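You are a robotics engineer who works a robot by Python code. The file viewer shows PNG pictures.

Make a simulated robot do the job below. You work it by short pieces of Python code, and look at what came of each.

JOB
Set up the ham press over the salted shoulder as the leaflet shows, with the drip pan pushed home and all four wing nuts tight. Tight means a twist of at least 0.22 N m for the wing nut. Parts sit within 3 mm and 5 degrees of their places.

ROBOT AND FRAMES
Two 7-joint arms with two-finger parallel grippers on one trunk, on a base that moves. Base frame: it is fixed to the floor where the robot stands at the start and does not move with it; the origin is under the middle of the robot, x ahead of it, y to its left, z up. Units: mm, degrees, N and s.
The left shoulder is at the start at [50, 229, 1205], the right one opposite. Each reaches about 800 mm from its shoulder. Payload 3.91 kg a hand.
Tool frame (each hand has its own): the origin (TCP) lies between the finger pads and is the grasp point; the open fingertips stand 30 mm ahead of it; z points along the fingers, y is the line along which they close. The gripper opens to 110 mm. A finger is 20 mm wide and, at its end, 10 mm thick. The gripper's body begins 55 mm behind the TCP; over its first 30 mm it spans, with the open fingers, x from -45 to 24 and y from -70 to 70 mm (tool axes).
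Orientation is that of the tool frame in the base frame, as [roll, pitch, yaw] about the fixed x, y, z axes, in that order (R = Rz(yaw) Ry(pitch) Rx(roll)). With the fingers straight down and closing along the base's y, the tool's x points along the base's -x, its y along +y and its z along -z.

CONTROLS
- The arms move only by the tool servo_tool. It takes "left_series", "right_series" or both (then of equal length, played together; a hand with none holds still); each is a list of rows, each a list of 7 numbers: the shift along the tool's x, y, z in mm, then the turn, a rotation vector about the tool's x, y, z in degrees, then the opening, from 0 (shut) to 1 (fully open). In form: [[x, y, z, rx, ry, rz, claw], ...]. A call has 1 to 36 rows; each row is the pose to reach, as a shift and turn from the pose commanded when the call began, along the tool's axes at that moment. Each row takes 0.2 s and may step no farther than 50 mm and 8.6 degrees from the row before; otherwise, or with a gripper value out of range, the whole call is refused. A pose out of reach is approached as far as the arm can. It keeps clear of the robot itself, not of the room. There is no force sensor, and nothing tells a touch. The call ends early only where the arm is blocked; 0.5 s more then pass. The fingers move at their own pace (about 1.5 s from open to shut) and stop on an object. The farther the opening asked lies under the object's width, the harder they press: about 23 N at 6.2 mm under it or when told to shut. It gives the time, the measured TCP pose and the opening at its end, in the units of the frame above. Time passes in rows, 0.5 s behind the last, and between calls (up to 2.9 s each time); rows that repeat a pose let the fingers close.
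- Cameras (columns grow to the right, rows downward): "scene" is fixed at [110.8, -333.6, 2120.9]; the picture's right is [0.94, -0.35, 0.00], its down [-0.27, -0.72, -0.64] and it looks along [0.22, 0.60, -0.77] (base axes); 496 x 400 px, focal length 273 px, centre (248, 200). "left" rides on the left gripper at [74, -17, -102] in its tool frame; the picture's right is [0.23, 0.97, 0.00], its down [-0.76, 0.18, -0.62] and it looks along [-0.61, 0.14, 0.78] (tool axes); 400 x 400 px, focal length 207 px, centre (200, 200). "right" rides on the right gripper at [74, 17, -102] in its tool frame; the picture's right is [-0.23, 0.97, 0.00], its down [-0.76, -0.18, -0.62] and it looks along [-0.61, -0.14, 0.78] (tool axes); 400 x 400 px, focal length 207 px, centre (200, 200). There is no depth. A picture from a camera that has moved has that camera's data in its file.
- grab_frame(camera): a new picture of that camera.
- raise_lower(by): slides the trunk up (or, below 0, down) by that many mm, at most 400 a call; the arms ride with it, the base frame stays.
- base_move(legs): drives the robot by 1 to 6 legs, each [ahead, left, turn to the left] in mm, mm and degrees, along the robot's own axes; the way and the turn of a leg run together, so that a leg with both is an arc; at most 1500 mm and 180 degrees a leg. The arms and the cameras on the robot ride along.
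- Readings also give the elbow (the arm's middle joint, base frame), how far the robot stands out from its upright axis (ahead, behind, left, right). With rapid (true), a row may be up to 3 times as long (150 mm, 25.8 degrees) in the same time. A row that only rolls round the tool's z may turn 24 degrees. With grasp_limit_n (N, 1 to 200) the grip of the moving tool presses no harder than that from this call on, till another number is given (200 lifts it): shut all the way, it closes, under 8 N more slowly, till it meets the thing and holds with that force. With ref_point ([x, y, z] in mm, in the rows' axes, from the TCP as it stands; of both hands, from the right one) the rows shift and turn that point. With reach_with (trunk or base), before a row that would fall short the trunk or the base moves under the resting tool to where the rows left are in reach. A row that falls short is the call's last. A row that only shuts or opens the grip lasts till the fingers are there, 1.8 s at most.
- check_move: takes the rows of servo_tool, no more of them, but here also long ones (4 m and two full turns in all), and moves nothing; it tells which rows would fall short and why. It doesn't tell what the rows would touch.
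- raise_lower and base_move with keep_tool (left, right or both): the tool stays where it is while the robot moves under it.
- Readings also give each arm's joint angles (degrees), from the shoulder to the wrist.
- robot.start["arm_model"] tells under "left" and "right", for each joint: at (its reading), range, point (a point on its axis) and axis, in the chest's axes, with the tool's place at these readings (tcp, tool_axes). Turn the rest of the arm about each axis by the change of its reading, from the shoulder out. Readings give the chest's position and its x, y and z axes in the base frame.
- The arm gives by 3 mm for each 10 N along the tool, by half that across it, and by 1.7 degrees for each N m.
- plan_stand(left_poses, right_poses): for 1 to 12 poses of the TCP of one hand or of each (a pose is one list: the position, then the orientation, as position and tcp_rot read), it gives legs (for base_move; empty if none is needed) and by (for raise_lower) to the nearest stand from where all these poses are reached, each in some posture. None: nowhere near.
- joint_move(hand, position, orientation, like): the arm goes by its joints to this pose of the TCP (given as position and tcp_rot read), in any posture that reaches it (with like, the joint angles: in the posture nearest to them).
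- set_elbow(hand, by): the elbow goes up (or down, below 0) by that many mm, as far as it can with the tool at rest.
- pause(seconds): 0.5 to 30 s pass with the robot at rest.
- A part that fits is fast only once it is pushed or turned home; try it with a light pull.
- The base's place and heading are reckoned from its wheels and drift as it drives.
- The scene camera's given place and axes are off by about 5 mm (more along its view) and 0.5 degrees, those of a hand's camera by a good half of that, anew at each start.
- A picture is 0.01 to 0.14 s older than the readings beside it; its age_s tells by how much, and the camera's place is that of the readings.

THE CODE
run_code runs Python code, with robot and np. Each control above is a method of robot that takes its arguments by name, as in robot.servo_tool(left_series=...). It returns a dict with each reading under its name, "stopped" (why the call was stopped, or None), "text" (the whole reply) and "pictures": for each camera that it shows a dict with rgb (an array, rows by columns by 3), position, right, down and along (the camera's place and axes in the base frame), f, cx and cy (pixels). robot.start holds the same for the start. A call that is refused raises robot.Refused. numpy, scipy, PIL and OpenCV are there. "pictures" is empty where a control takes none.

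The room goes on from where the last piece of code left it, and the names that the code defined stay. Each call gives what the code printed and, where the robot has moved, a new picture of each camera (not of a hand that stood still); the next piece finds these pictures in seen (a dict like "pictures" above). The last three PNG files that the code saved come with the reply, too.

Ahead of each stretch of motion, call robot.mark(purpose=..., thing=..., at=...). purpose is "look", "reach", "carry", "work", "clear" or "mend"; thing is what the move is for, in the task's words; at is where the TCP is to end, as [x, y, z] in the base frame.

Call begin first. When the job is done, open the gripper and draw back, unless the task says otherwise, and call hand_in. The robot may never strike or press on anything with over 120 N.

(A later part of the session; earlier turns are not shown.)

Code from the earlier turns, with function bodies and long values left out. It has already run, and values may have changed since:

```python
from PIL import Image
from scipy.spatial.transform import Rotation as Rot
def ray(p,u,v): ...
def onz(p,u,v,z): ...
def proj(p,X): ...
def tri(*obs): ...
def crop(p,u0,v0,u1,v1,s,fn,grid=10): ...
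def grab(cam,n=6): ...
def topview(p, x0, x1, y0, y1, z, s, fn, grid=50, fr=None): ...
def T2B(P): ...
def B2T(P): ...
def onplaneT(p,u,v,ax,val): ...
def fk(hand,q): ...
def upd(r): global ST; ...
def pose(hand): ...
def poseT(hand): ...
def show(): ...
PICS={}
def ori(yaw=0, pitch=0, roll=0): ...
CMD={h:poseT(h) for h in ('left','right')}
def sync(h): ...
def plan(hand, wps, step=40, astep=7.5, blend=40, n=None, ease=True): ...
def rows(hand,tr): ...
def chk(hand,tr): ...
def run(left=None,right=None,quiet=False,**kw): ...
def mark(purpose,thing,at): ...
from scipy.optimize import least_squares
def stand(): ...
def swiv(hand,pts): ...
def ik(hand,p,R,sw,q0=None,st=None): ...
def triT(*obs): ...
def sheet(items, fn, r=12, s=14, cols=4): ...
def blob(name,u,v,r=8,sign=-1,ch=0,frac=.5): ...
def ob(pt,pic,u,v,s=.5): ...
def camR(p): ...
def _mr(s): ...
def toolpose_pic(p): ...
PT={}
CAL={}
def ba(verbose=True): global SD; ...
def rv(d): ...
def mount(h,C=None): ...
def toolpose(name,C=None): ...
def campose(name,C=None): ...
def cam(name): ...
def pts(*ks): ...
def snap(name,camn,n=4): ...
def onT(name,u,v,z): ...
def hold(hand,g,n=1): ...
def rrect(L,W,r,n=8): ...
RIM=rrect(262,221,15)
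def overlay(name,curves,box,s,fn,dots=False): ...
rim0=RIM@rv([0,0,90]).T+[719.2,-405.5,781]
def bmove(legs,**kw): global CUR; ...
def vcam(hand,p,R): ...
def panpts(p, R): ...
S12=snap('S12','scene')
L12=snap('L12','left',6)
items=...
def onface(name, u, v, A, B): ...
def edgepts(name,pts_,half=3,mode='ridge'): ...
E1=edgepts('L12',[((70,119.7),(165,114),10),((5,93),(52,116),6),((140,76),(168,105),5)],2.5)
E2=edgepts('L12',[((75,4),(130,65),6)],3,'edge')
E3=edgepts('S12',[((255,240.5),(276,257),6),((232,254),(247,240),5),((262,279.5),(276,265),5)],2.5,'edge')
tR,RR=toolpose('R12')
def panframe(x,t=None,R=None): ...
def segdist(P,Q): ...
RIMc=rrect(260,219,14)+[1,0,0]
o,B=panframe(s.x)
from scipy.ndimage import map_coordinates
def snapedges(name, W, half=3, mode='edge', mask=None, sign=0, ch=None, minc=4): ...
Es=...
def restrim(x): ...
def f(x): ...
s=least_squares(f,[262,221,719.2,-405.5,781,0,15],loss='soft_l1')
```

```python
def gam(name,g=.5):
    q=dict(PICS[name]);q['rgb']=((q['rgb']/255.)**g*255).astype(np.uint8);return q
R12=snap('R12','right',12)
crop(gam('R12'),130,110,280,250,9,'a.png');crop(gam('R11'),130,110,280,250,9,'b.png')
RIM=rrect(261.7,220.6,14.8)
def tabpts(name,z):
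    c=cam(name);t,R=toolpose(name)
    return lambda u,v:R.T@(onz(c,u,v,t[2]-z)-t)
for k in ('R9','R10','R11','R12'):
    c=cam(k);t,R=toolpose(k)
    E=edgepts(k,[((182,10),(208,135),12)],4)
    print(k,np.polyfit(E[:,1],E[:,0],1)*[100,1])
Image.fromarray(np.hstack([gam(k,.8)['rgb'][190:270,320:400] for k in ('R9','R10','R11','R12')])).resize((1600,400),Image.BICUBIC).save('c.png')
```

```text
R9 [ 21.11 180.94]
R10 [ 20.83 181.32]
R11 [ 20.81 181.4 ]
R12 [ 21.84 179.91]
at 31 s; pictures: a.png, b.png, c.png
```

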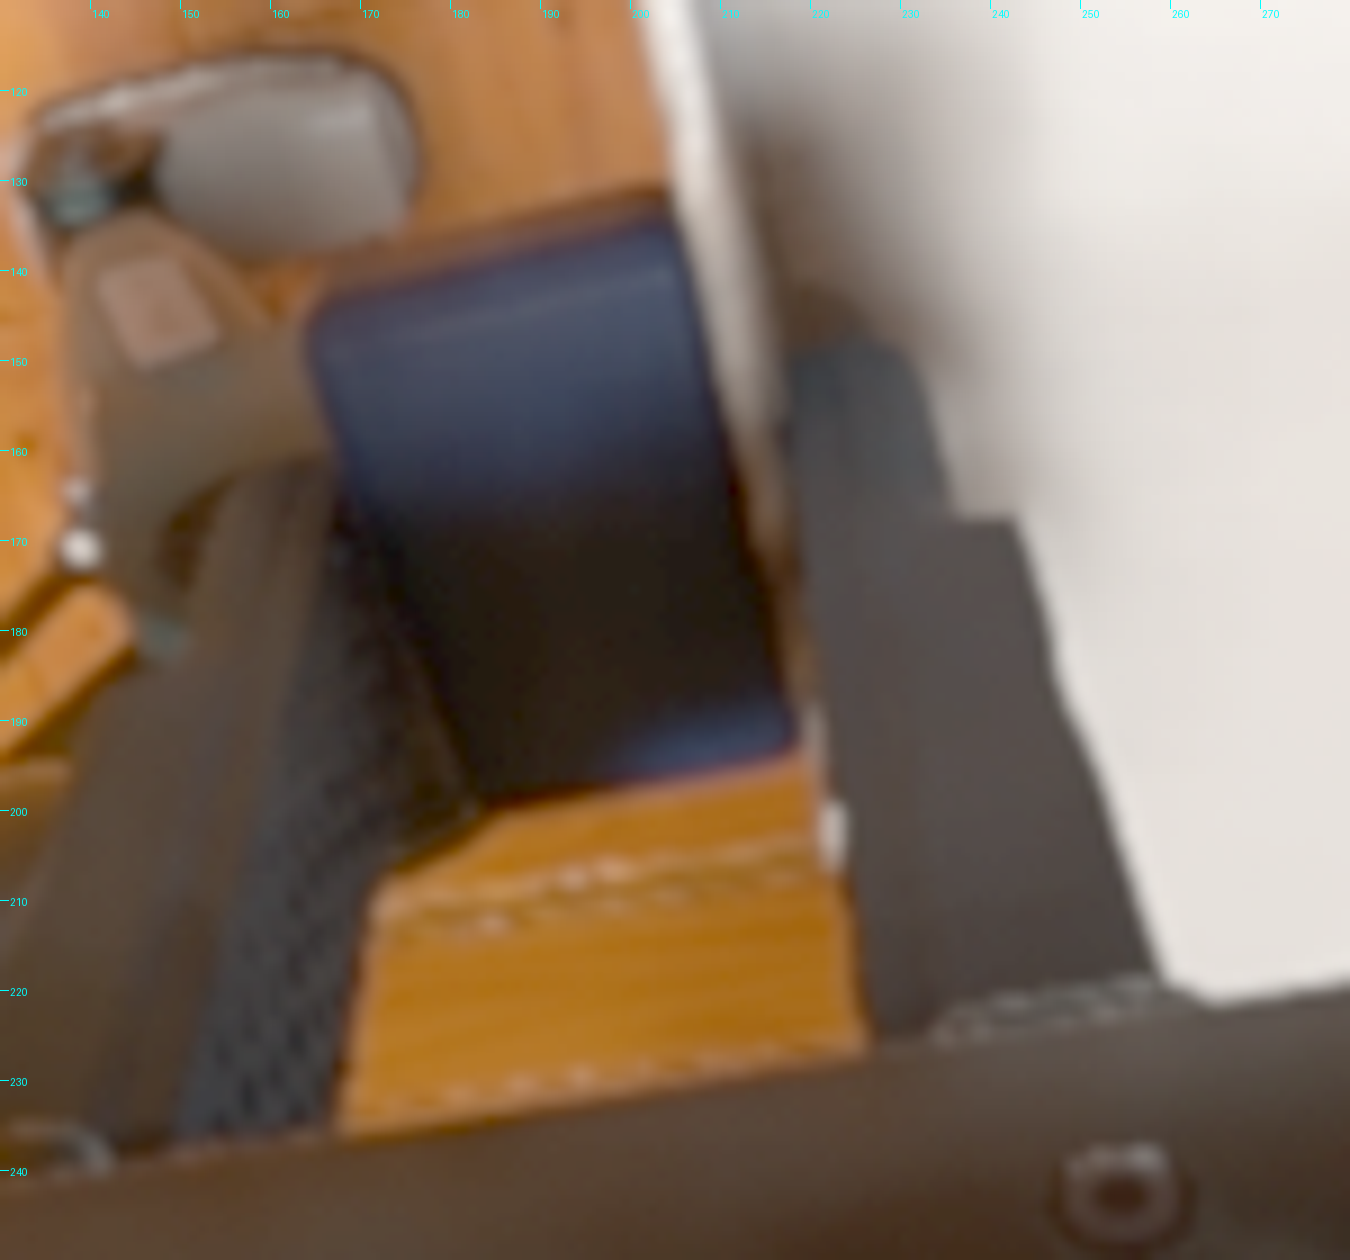

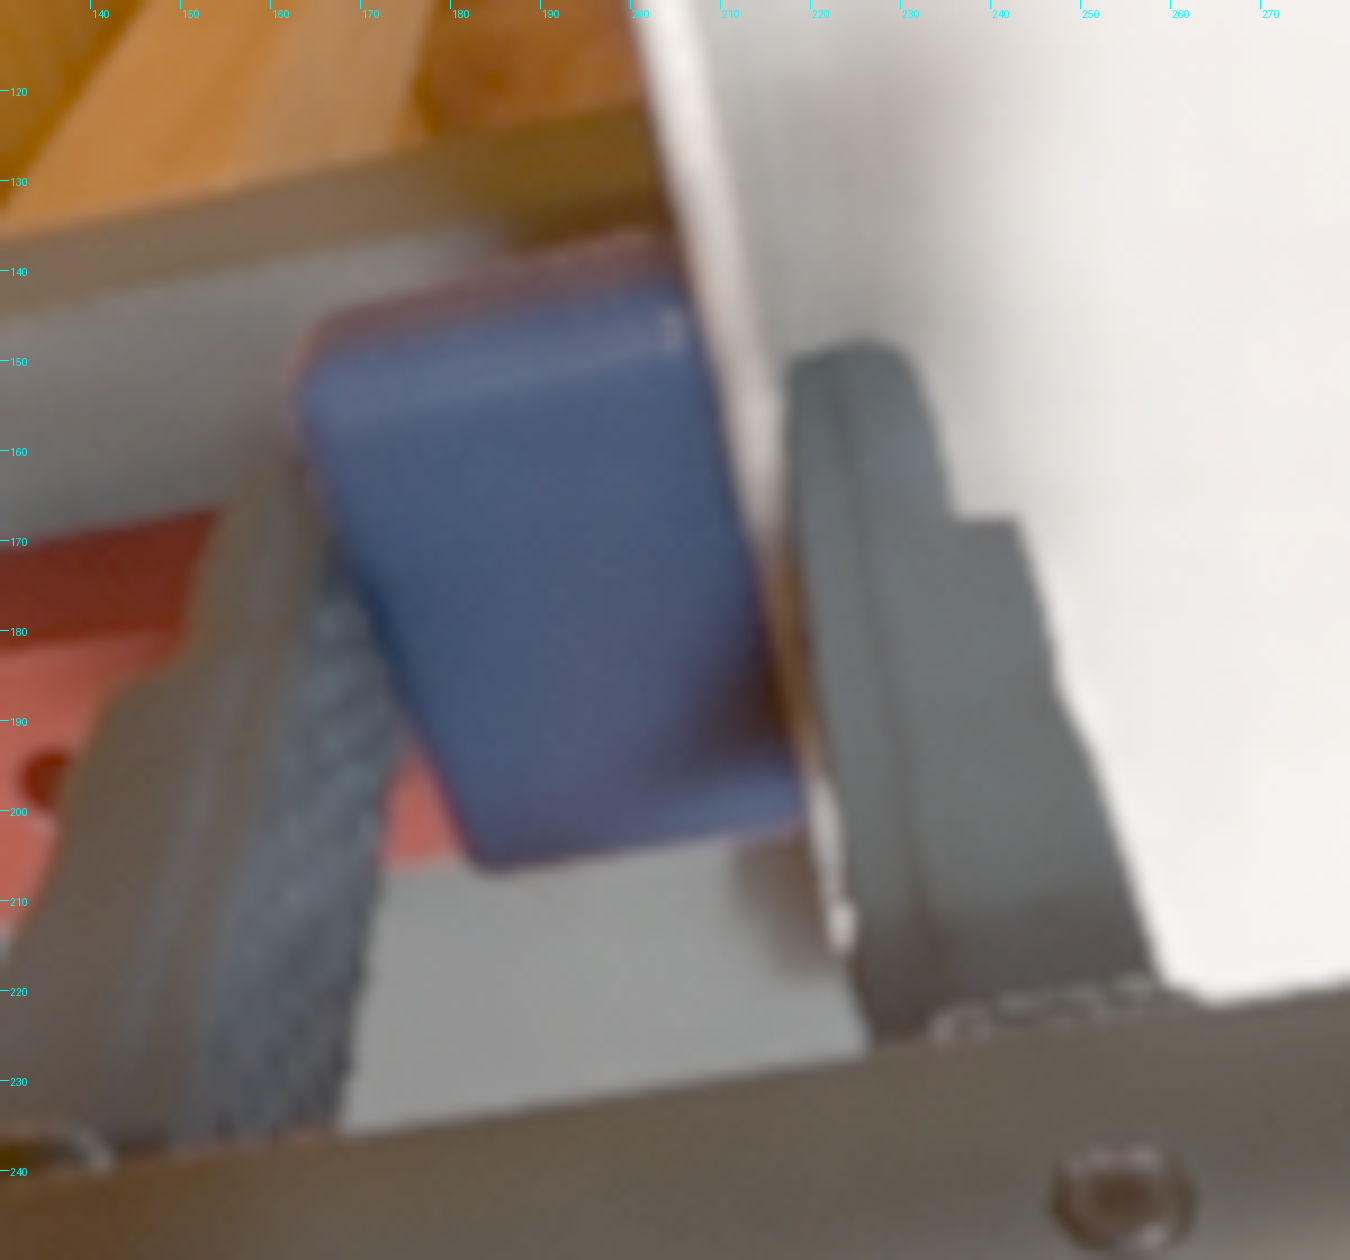

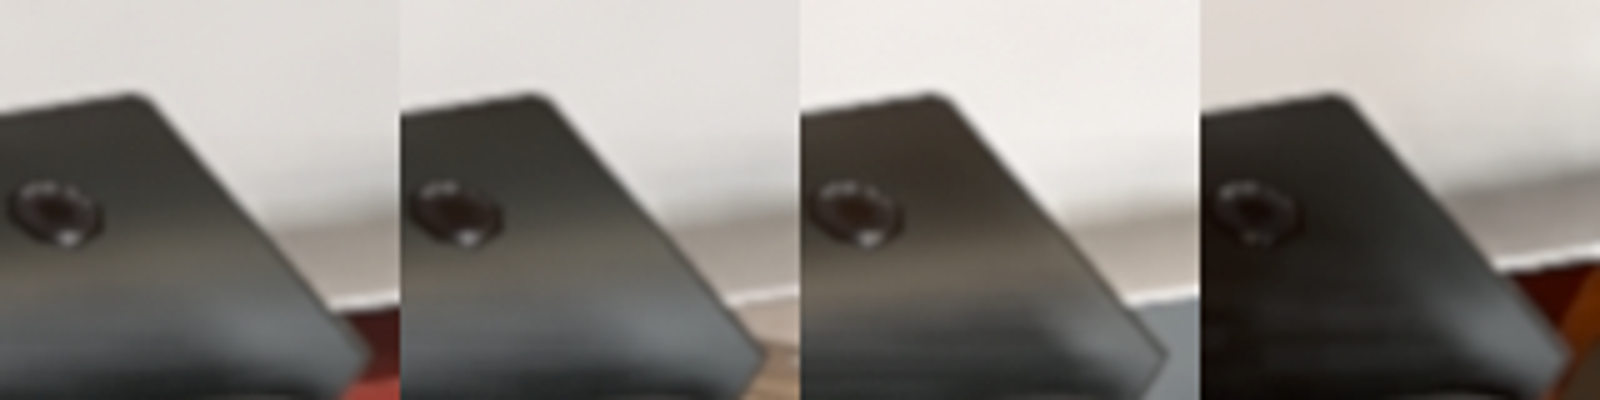

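```python
RIMc=rrect(259.7,218.6,13.8)+[1,0,0]
E4=edgepts('R12',[((182,10),(208,135),8),((384,242.6),(397,240.2),3)],3)
E9=edgepts('R9',[((183,10),(209,135),8),((389,250.5),(397,249),3)],3)
def fitpan(Rn,Ln=None,Sn=None,EL=None,ER=None,ES=None,x0=np.zeros(6),sg=(2,3,8,2,3,1)):
    t,R=toolpose(Rn)
    def f(x):
        o,B=panframe(x,t,R);W=RIMc@B.T+o;r=[x/np.array(sg)]
        for nm,E,sig,WW in ((Ln,EL,.4,W),(Rn,ER,.7,W),(Sn,ES,.6,RIM@B.T+o)):
            if E is not None:
                c=cam(nm);ok=(WW-c['position'])@c['along']>15
                r.append(segdist(E,proj(c,WW[ok]))/sig)
        return np.concatenate(r)
    s=least_squares(f,x0,loss='soft_l1')
    o,B=panframe(s.x,t,R)
    print(s.x,'+-',np.sqrt(np.diag(np.linalg.inv(s.jac.T@s.jac))),'rms',np.sqrt((s.fun**2).mean()))
    print('rear',o,'front L/R',o+B@[262,110.3,0],o+B@[262,-110.3,0],Rot.from_matrix(B).as_euler('xyz',degrees=True))
    return s.x,o,B
fitpan('R9',ER=E9,sg=(2,3,.5,.1,.1,1))
XP,o,B=fitpan('R12','L12','S12',E1,E4,E3,x0=np.array([0,0,-6,0,1,0.]))
overlay('L12',[RIMc@B.T+o,RIM@B.T+o-22.5*B[:,2]],(0,0,240,160),6,'a.png');overlay('R12',[RIMc@B.T+o],(100,0,400,270),4,'b.png');
```

```text
[ 1.27 -2.09  0.07 -0.01 -0.01  0.09] +- [0.42 1.37 0.5  0.1  0.1  0.36] rms 0.2688644653477612
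rear [ 720.45 -349.79  780.9 ] front L/R [609.32 -88.14 781.21] [829.92 -87.44 781.49] [-0.07 -0.1  90.18]
[ 0.82 -0.21 -4.76 -1.33  1.56  0.23] +- [0.35 1.13 2.03 0.14 0.47 0.26] rms 1.2303145956895924
rear [293.86 104.67 794.91] front L/R [555.62 214.73 781.58] [555.61  -5.83 785.65] [-1.06  2.47 -0.05]
at 31 s; pictures: a.png, b.png
```

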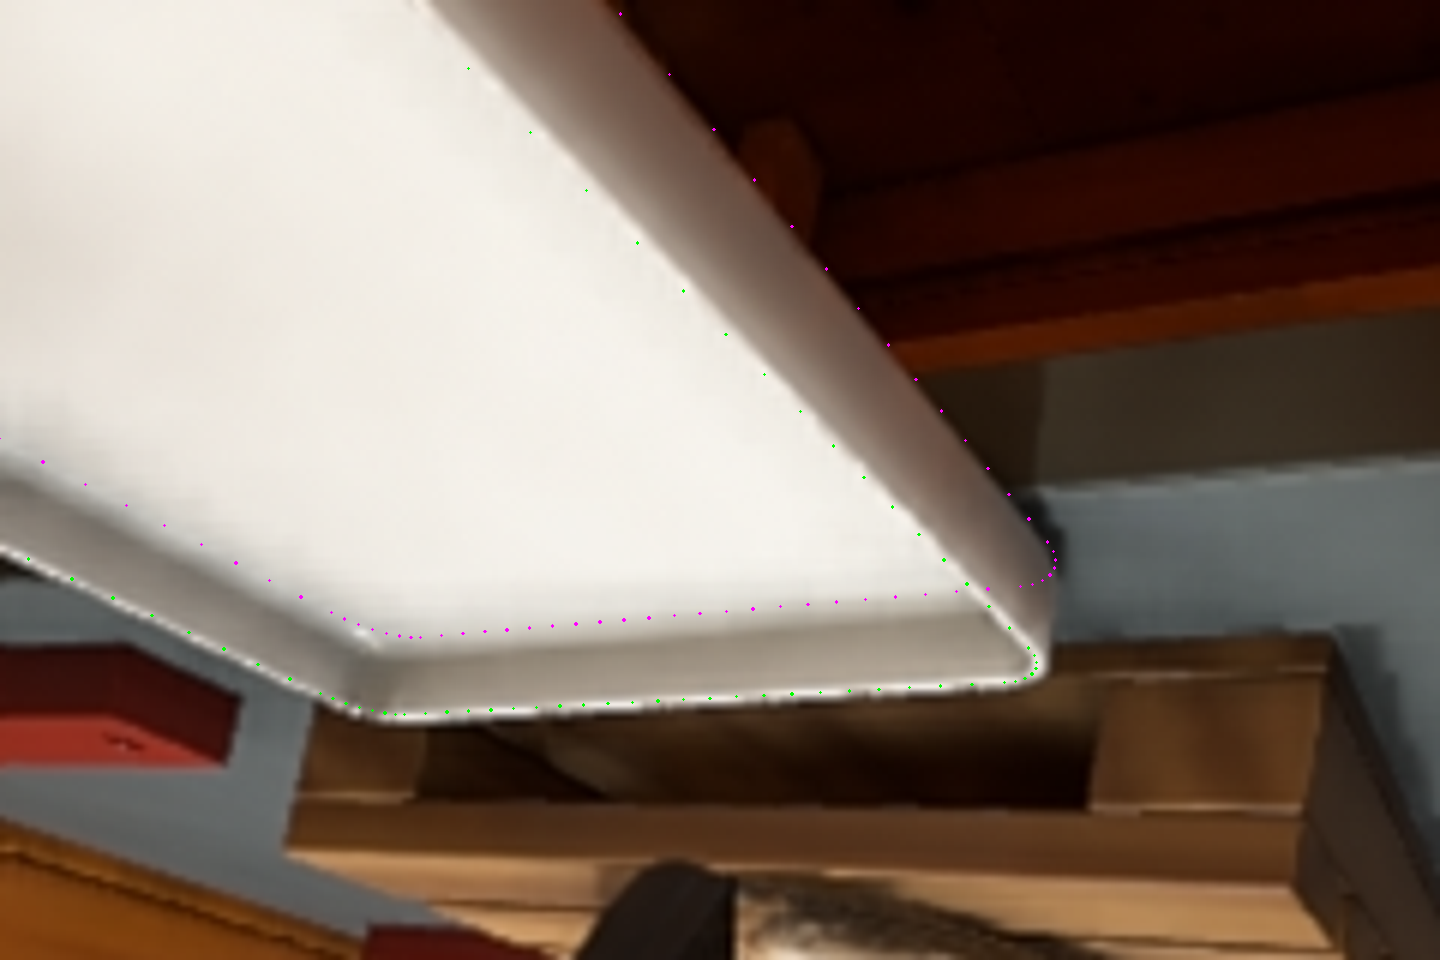

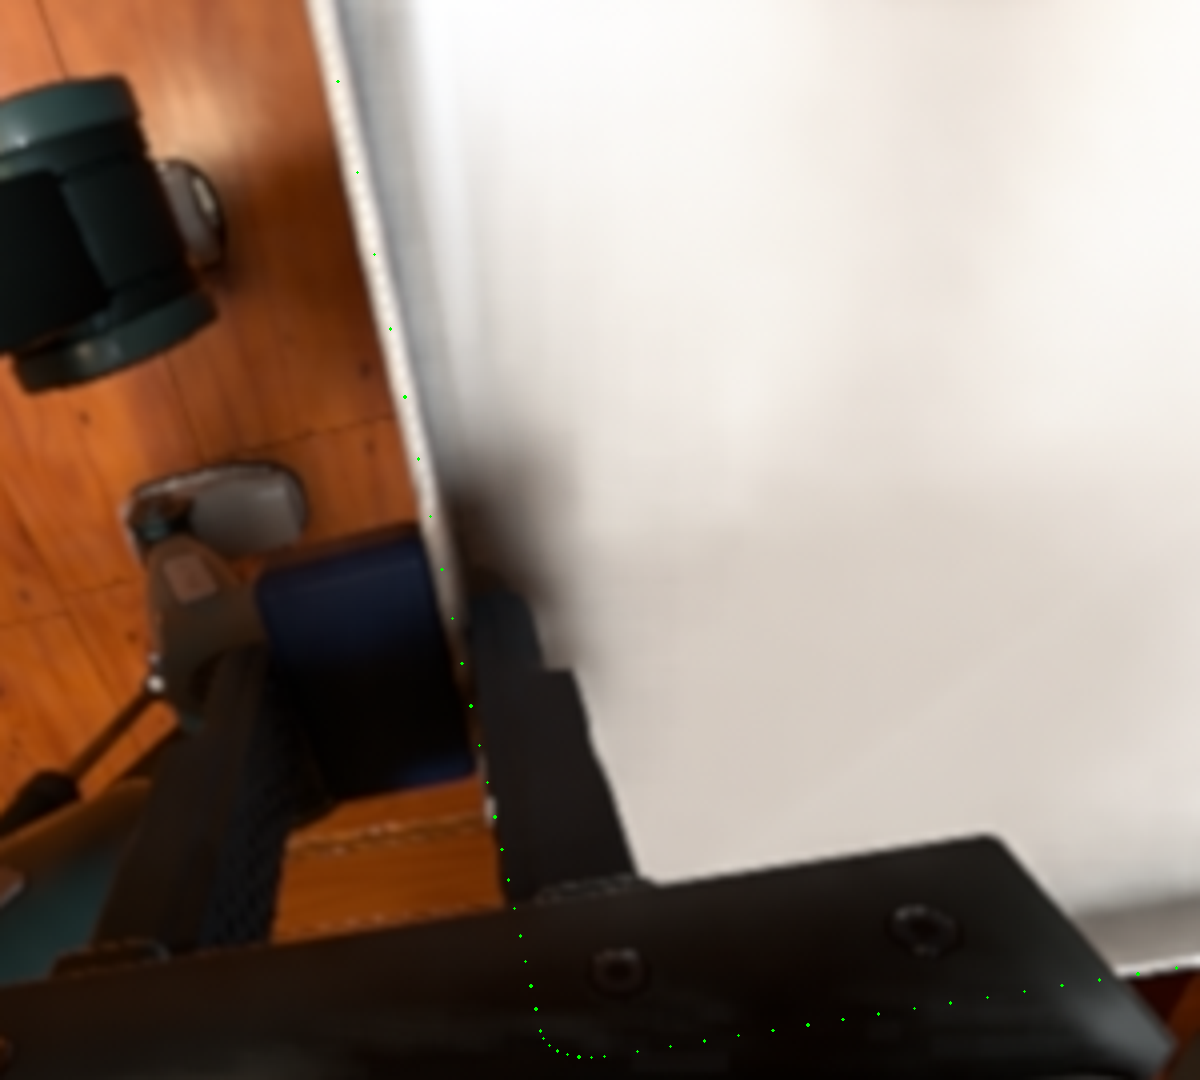

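```python
p,R=CMD['right']
Rn=rv([1.06,-2.6,-0.3])@R
mark('carry','drip pan',p+[11,-3,3])
r=run(right=plan('right',[(p+[11,-2.2,3],Rn)],n=7))
S13=snap('S13','scene');L13=snap('L13','left',6);R13=snap('R13','right',6)
def autofit(k,x0):
    t,R=toolpose('R'+k);o,B=panframe(x0,t,R)
    W=RIMc@B.T+o
    for h in (5,2.5):
        EL=np.vstack([snapedges('L'+k,W,h,'ridge',mask=lambda u,v:(v>78 or u<60),minc=8)])
        ER=snapedges('R'+k,W,h,'ridge',mask=lambda u,v:v<135 or u>384)
        ES=snapedges('S'+k,RIM@B.T+o,1.5,mask=lambda u,v:u>245 and v<280)
        x,o,B=fitpan('R'+k,'L'+k,'S'+k,EL,ER,ES,x0=x0);W=RIMc@B.T+o
    overlay('L'+k,[W,RIM@B.T+o-22.5*B[:,2],SLOT],(0,0,240,160),6,'a.png')
    return x,o,B
SLOT=np.array([[575.4+(b-101.5)*.0055,b,z] for b in (-9.7,212.7) for z in np.linspace(768.7,801,6)]+[[575.4+(b-101.5)*.0055,b,z] for b in np.linspace(-9.7,212.7,20) for z in (768.7,801)])
XP,o,B=autofit('13',XP)
Image.fromarray(np.hstack([gam(k,.6)['rgb'][110:250,140:270] for k in ('R11','R12','R13')])).resize((1170,420),Image.BICUBIC).save('b.png')
```

```text
t 33.1 stopped None base [16.65 43.29] -0.4 chest z 1207.3 out [491.0, 295.0, 587.0, 295.0]
left [452.11 305.3  897.9 ] [179.8  47.9 150.1] w 110.1 elb [  97.51  553.5  1089.5 ] q [4.4, 68.9, -31.2, 120.7, -137.2, 33.5, -159.9]
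right [290.19 102.16 817.3 ] [178.4  -1.1  89.3] w 32.7 elb [ 284.34 -199.81  988.7 ] q [45.4, 5.6, -88.0, 102.0, -135.9, 95.0, 3.5]
right err [ 1.19  1.36 -0.7 ] [0.03, 0.99, 0.04]
[ 1.02 -1.51 -3.49 -1.78  1.61  0.16] +- [0.22 0.74 0.88 0.07 0.21 0.18] rms 0.8912638669875572
rear [304.7  101.05 800.11] front L/R [567.82 208.64 798.93] [565.56 -11.93 801.61] [-0.7  -0.04 -0.59]
[ 1.15 -1.72 -2.8  -1.8   1.78  0.2 ] +- [0.22 0.73 0.93 0.07 0.22 0.18] rms 0.5679774276636893
rear [304.81 100.83 800.79] front L/R [567.85 208.63 798.79] [565.75 -11.95 801.57] [-0.72  0.13 -0.55]
at 33 s; pictures: scene, right, a.png, b.png
```

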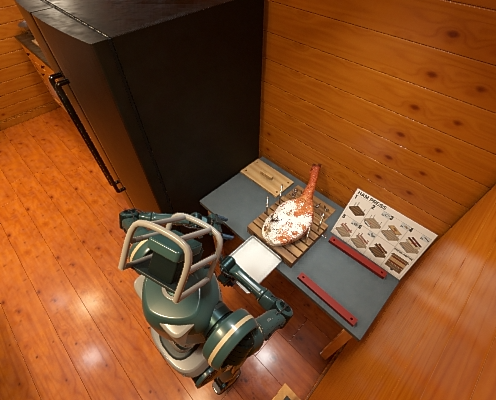

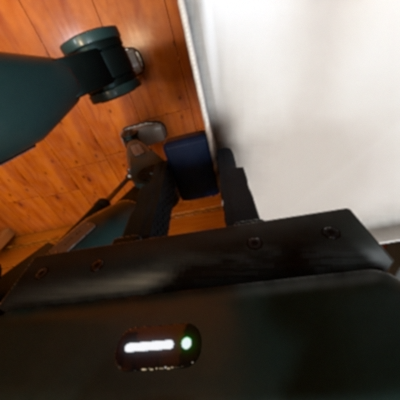

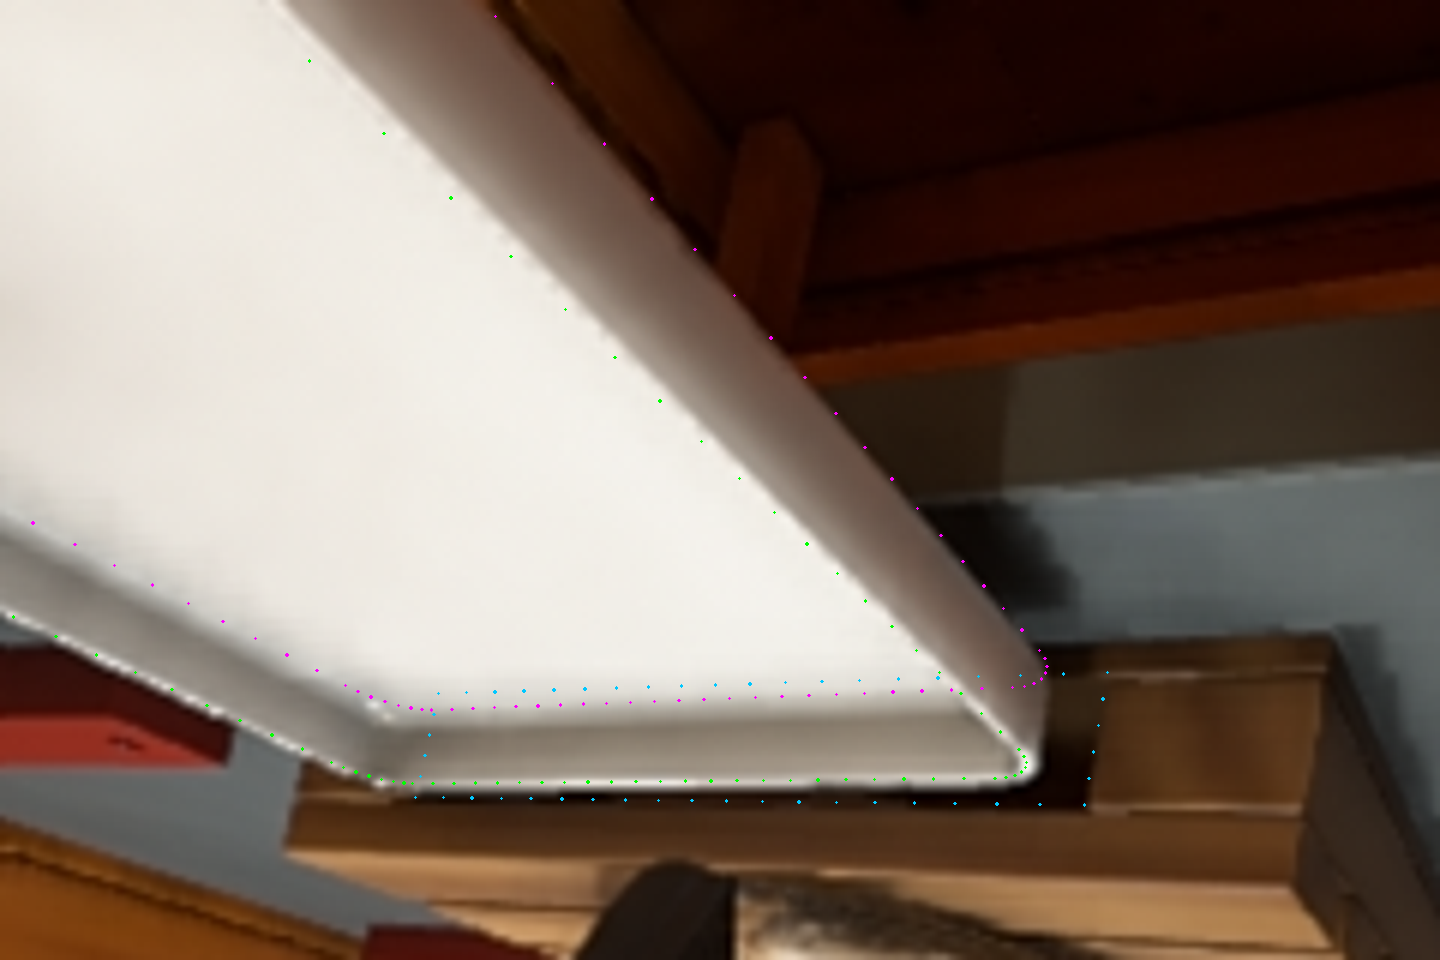

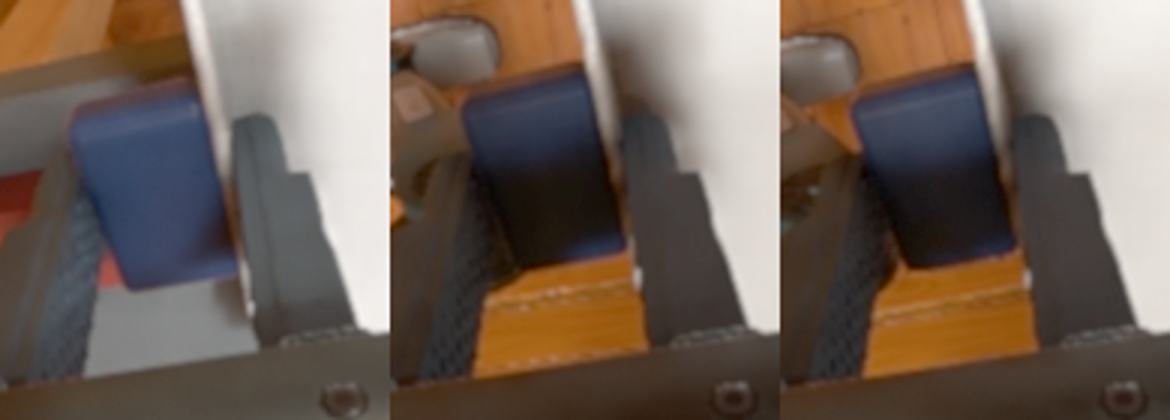

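```python
def same(new,old):
    toolpose(old);PICS[new]['tp']=PICS[old]['tp'];CAL[('pic',new)]=CAL.get(('pic',old),np.zeros(6))
same('L13','L12')
XP,o,B=autofit('13',XP)
```

```text
[ 1.04 -1.56 -4.18 -1.77  1.6   0.17] +- [0.22 0.73 0.91 0.07 0.22 0.18] rms 0.8192515471188201
rear [304.75 101.01 799.42] front L/R [567.85 208.66 798.29] [565.63 -11.91 800.95] [-0.69 -0.04 -0.58]
[ 1.13 -1.72 -3.16 -1.78  1.84  0.21] +- [0.23 0.74 0.94 0.07 0.22 0.19] rms 0.5649255533929401
rear [304.81 100.83 800.44] front L/R [567.81 208.7  798.21] [565.78 -11.87 800.9 ] [-0.7   0.19 -0.53]
at 33 s; pictures: a.png
```

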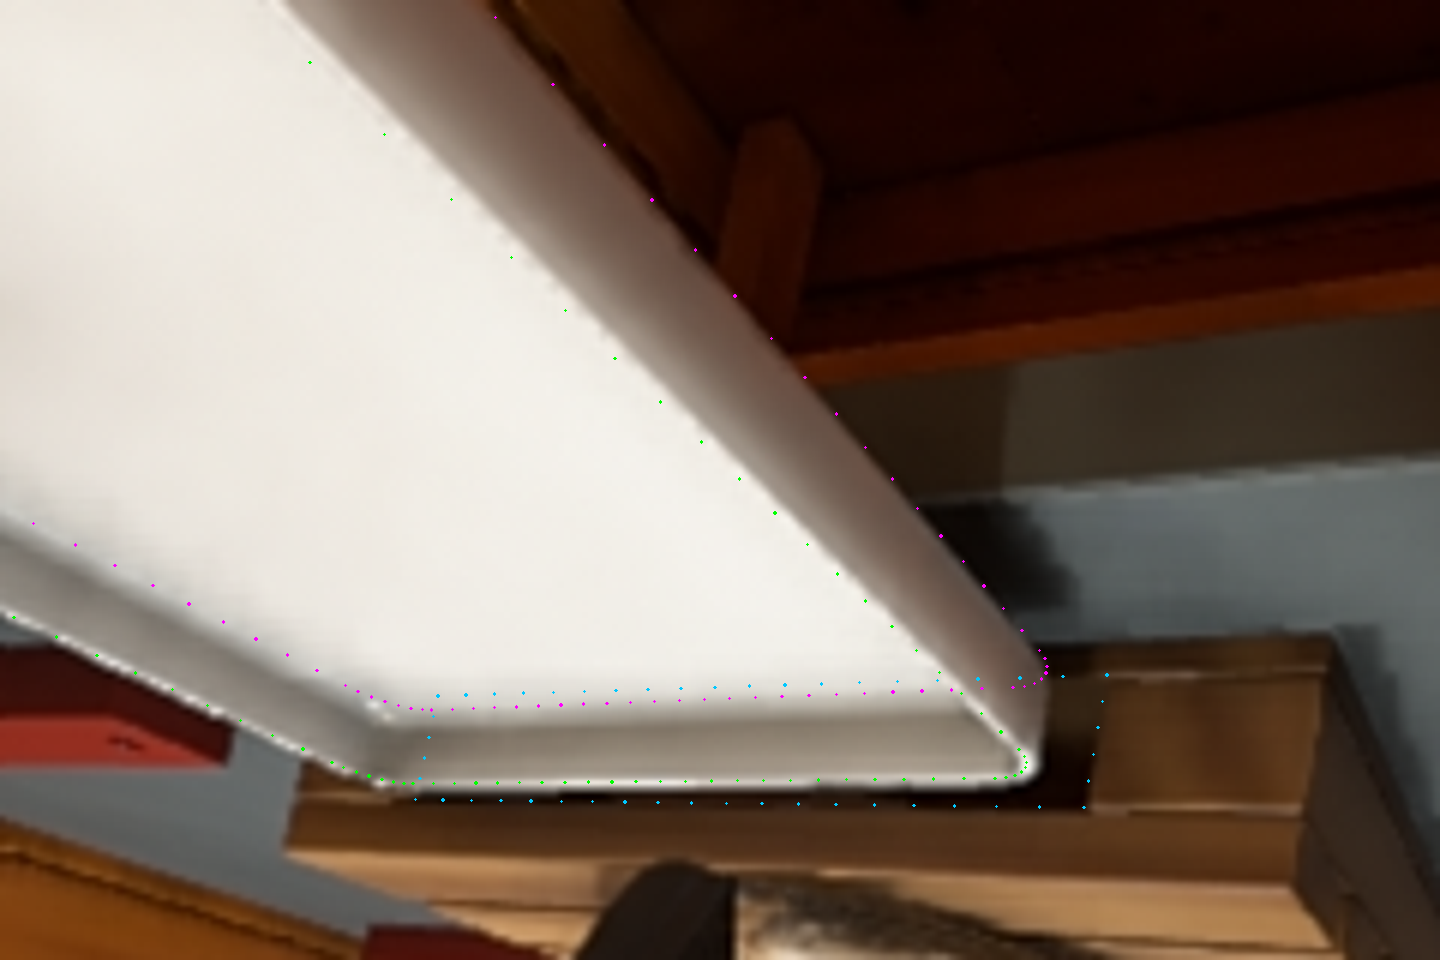

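```python
p,R=CMD['right']
Rn=rv([.7,0,0.15])@R
mark('work','drip pan',p+[33,2.3,-3.7])
tr=plan('right',[(p+[3,2.3,-3.7],Rn),(p+[34,2.1,-3.7],Rn)],step=5,blend=2,n=9)
r=run(right=tr)
S14=snap('S14','scene');L14=snap('L14','left',6);R14=snap('R14','right',6);same('L14','L12')
t,R=toolpose('R14');o,B=panframe(XP,t,R)
overlay('L14',[RIMc@B.T+o,RIM@B.T+o-22.5*B[:,2],SLOT],(0,0,240,160),6,'a.png')
Image.fromarray(np.hstack([gam(k,.6)['rgb'][110:250,140:270] for k in ('R12','R13','R14')])).resize((1170,420),Image.BICUBIC).save('b.png')
```

```text
t 35.1 stopped None base [16.65 43.29] -0.4 chest z 1207.3 out [492.0, 295.0, 587.0, 295.0]
left [452.3  305.22 897.6 ] [179.7  47.9 149.7] w 110.1 elb [  97.24  553.62 1090.2 ] q [4.7, 69.1, -31.6, 120.5, -136.3, 33.1, -160.8]
right [325.33 103.07 812.4 ] [178.4  -1.7  89.1] w 32.7 elb [ 294.02 -203.89 1000.6 ] q [47.4, 5.5, -86.2, 96.5, -133.9, 91.6, -1.5]
right err [ 2.33  0.17 -1.9 ] [-0.07, 0.98, -0.29]
at 35 s; pictures: scene, right, a.png, b.png
```

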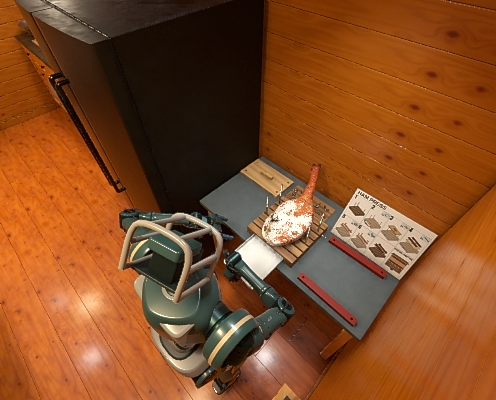

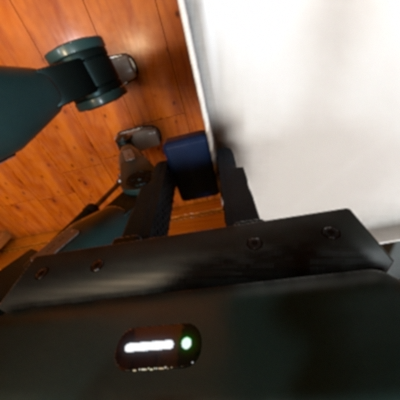

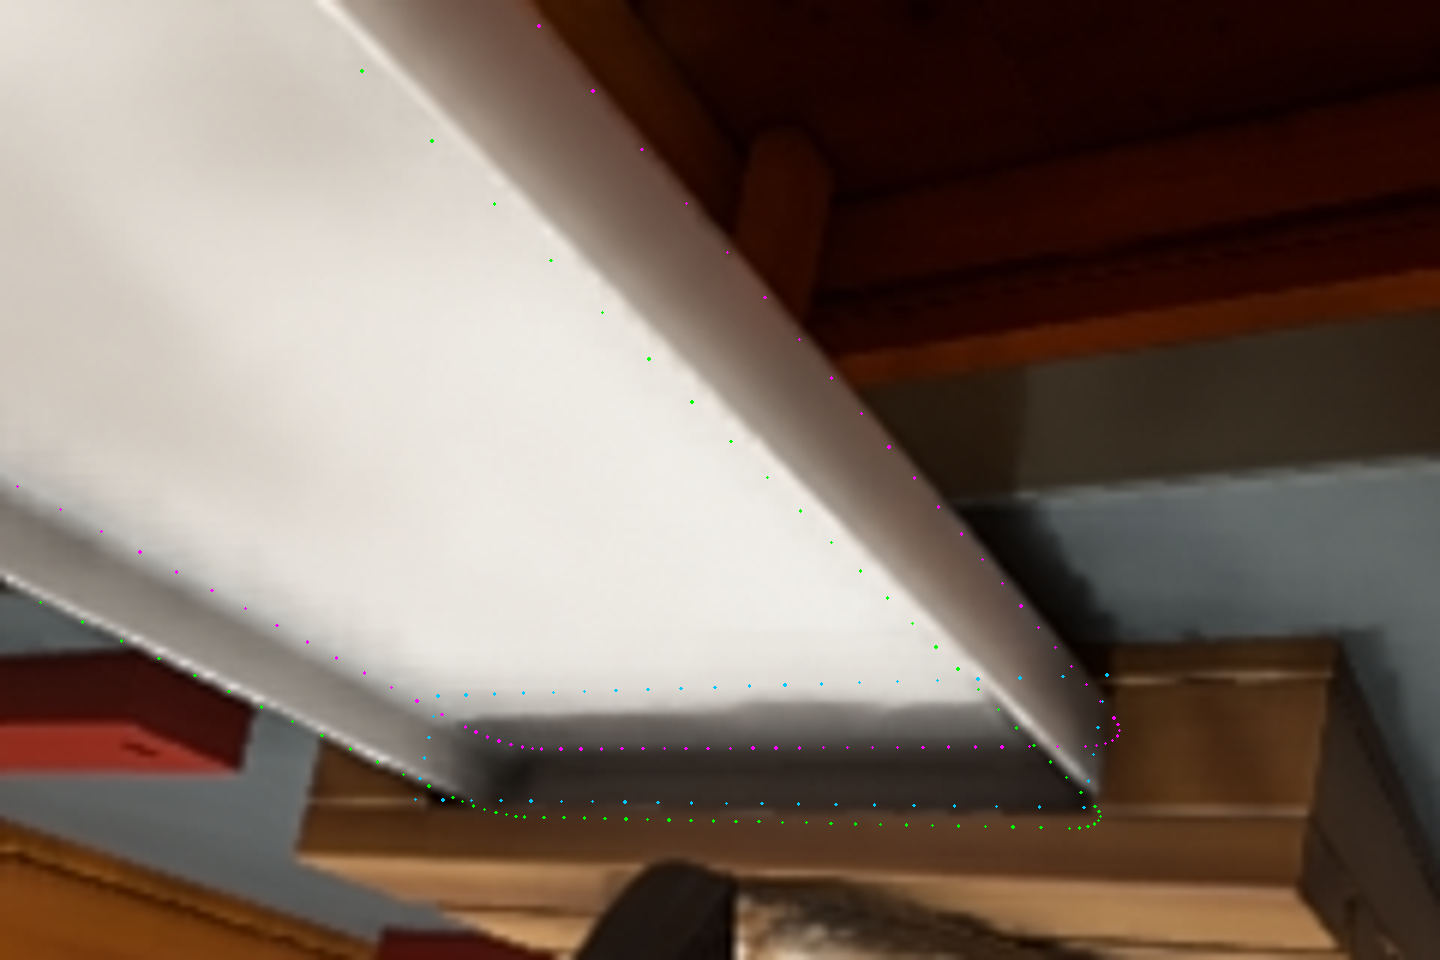

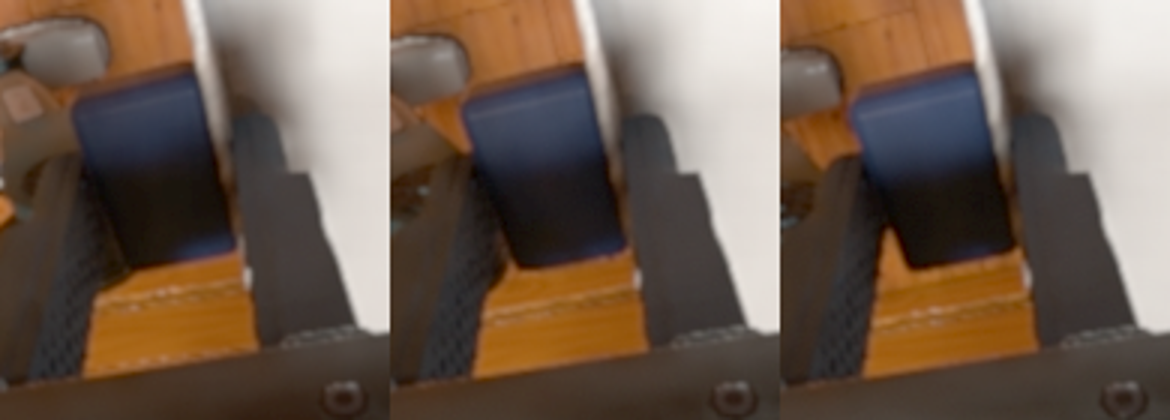

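```python
p,R=CMD['right'];print(p)
mark('work','drip pan',[500,p[1]-1.2,p[2]-2])
tr=plan('right',[([380,p[1]-.4,p[2]-1],rv([0,.5,0])@R),([498,p[1]-1.1,p[2]-2],rv([0,1,0])@R)],step=17,blend=10)
print(chk('right',tr))
r=run(right=tr)
S15=snap('S15','scene');L15=snap('L15','left',6);R15=snap('R15','right',6)
crop(L15,0,0,320,200,5,'a.png',20)
```

```text
[323.  102.9 814.3]
every row is in reach
t 38.0 stopped None base [16.65 43.29] -0.4 chest z 1207.4 out [538.0, 295.0, 587.0, 295.0]
left [452.21 305.04 897.7 ] [179.7  47.9 149.7] w 110.1 elb [  97.24  553.62 1090.2 ] q [4.7, 69.1, -31.6, 120.5, -136.3, 33.2, -160.8]
right [498.71 101.53 810.6 ] [179.   -1.8  89.1] w 32.6 elb [ 329.92 -149.47 1050.5 ] q [58.6, -4.3, -79.2, 56.0, -123.0, 80.5, -30.1]
right err [ 0.71 -0.27 -1.7 ] [0.03, 0.58, -0.28]
at 38 s; pictures: scene, right, a.png
```

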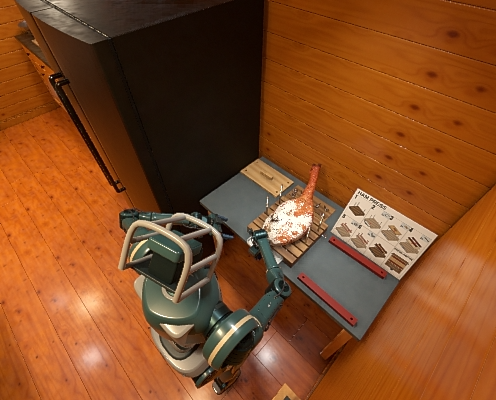

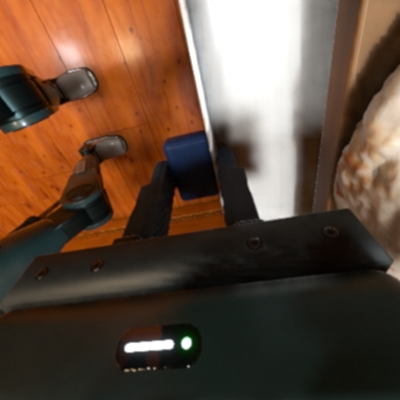

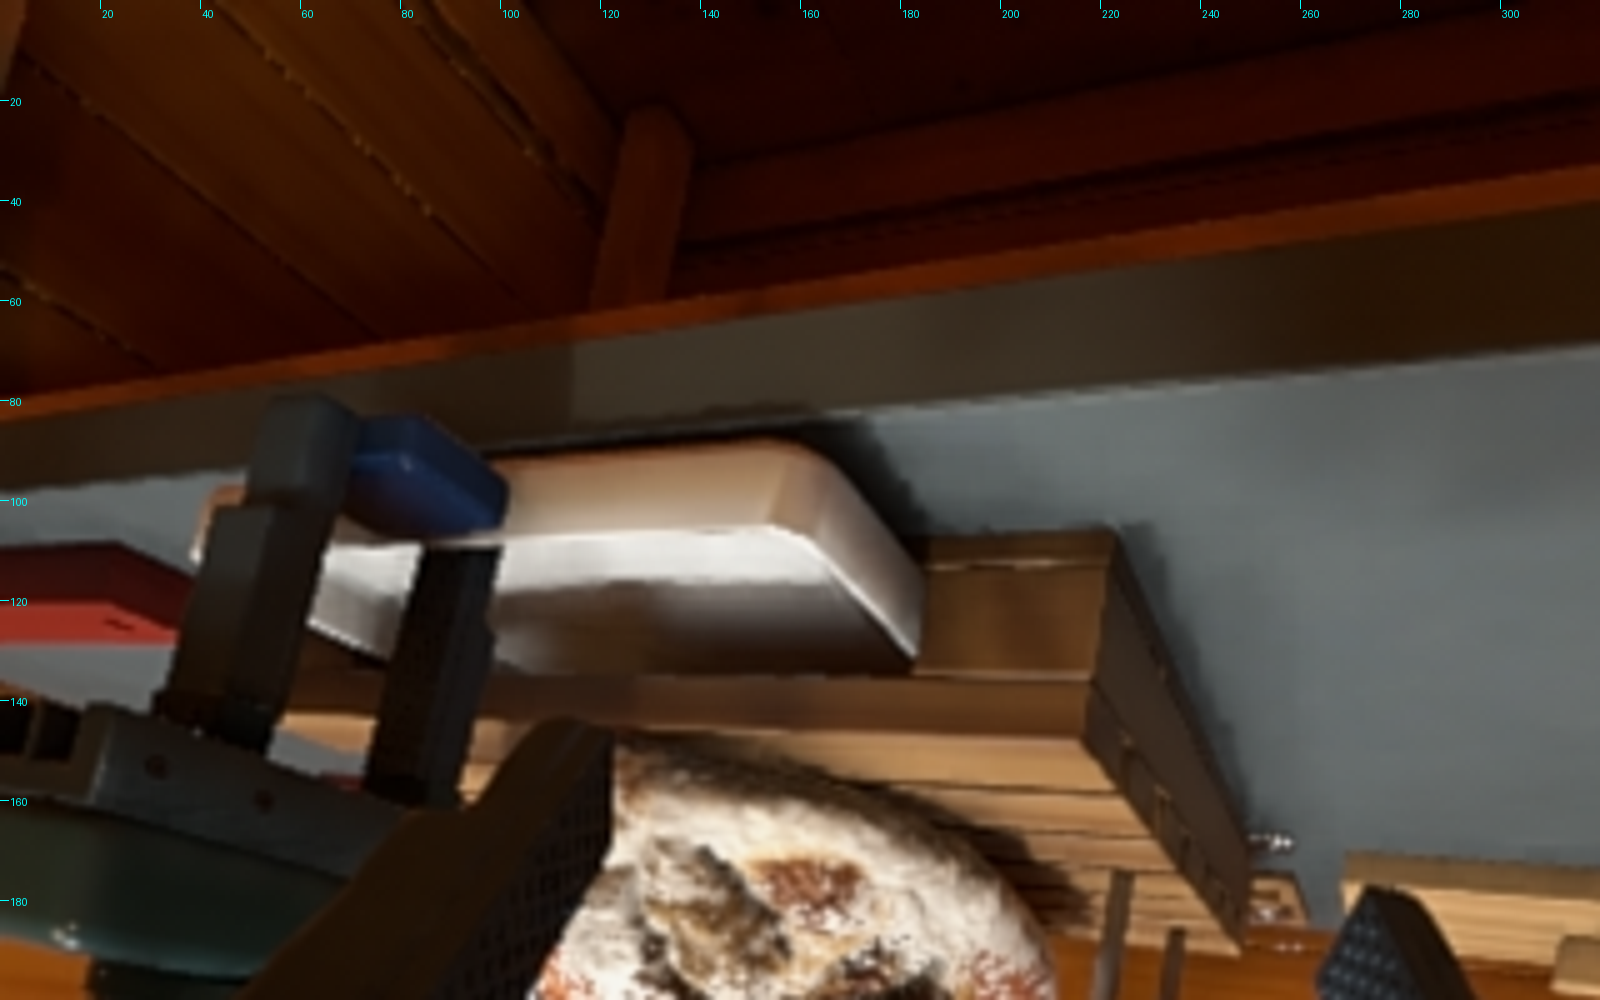

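```python
p,R=CMD['right']
Rp=rv([0,-20,0])@ori(-90.35)
mark('work','drip pan',[524,101,805.5])
r=run(right=hold('right',.45),quiet=True)
tr=plan('right',[([497,101.5,836],rv([0,-4,0])@ori(-90.35),.45),([455,101.5,834],rv([0,-15,0])@ori(-90.35),.1),([449,101.5,805.5],Rp,0.),([522,101,805.5],Rp,0.)],step=17,blend=9)
print(chk('right',tr),len(tr))
r=run(right=tr)
S16=snap('S16','scene');L16=snap('L16','left',6);R16=snap('R16','right',6)
crop(L16,0,60,260,180,6,'a.png',10)
```

```text
every row is in reach 12
t 42.2 stopped None base [16.65 43.29] -0.4 chest z 1207.4 out [543.0, 295.0, 587.0, 295.0]
left [452.07 305.21 897.8 ] [179.7  47.9 149.7] w 110.1 elb [  97.24  553.62 1090.2 ] q [4.7, 69.1, -31.6, 120.5, -136.3, 33.1, -160.8]
right [523.68 101.36 804.9 ] [160.3  -0.2  89.8] w 0.0 elb [ 327.76 -159.04 1044.8 ] q [58.1, -1.9, -86.2, 63.3, -139.7, 72.8, -18.8]
right err [ 1.68  0.36 -0.6 ] [0.08, 0.3, 0.13]
at 42 s; pictures: scene, right, a.png
```

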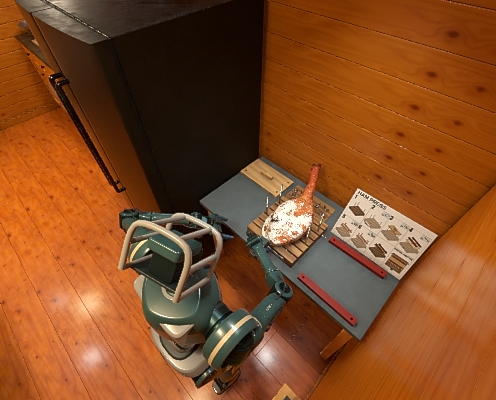

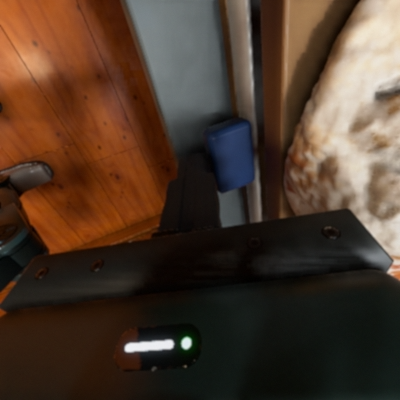

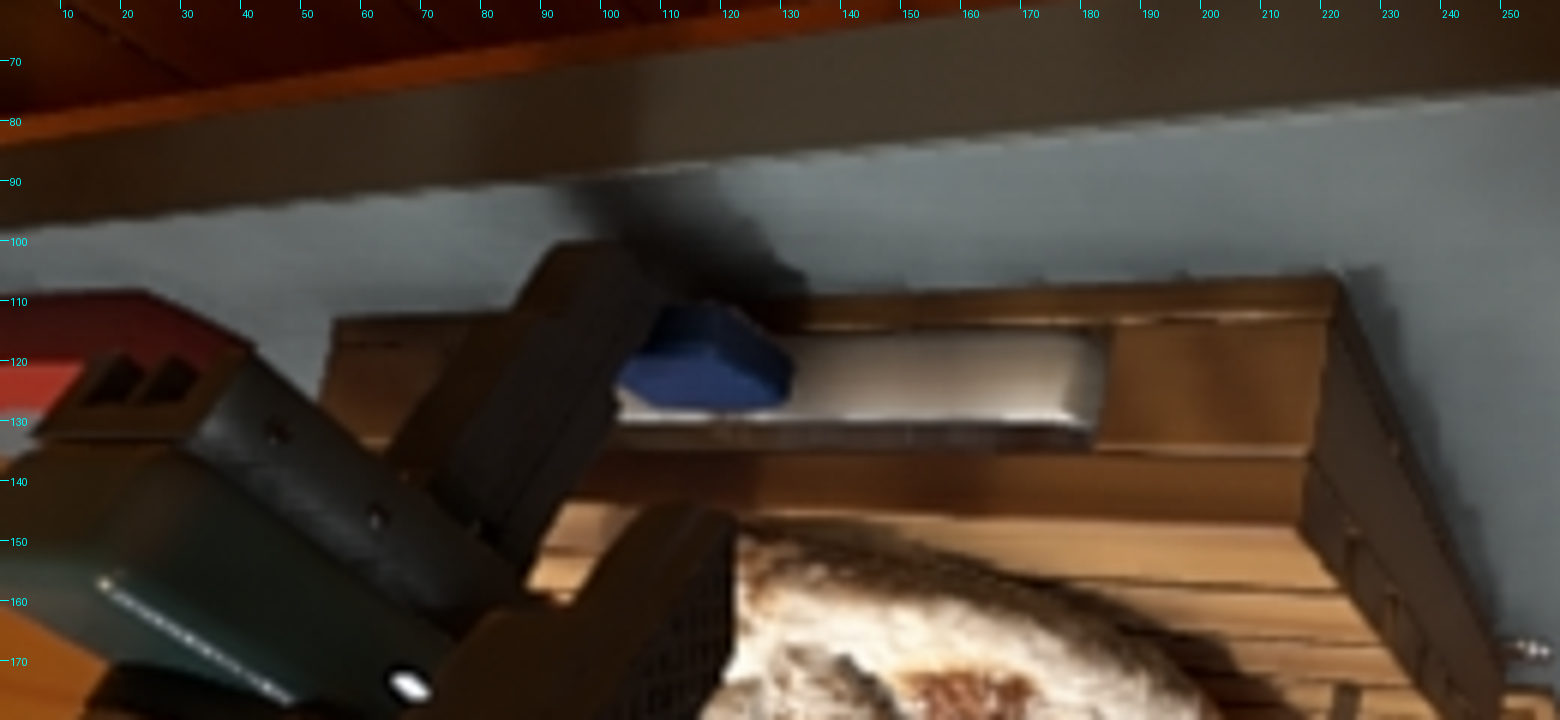

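```python
def panpos(k):
    E=edgepts(k,[((237,10),(247,100),8)],8)
    return np.mean([onT(k,u,v,791.3) for u,v in E],0)
crop(gam('R16',.7),180,0,320,230,5,'b.png',10)
print(panpos('R16'),[onT('R16',u,v,817.5) for u,v in ((284,20),(280,150))])
p,R=CMD['right']
r=run(right=plan('right',[(p+[6,0,0],None)],n=3))
L17=snap('L17','left',6);R17=snap('R17','right',6)
Image.fromarray(np.vstack([PICS[k]['rgb'][95:150,80:230] for k in ('L16','L17')])).resize((1500,1100),Image.BICUBIC).save('a.png')
```

```text
[575.39 158.87 791.3 ] [array([576.63, 170.23, 817.5 ]), array([575.07, 114.76, 817.5 ])]
t 43.1 stopped None base [16.65 43.29] -0.4 chest z 1208.4 out [547.0, 295.0, 587.0, 295.0]
left [451.76 305.24 898.  ] [179.7  48.  149.6] w 110.1 elb [  97.24  553.62 1090.2 ] q [4.7, 69.1, -31.6, 120.5, -136.3, 33.1, -160.8]
right [528.1  101.87 804.4 ] [160.4  -0.3  89.8] w 0.0 elb [ 328.13 -158.22 1048.9 ] q [58.3, -2.5, -86.0, 61.8, -139.2, 72.2, -19.8]
right err [ 0.1   0.87 -1.1 ] [0.18, 0.4, 0.13]
at 43 s; pictures: scene, right, b.png, a.png
```

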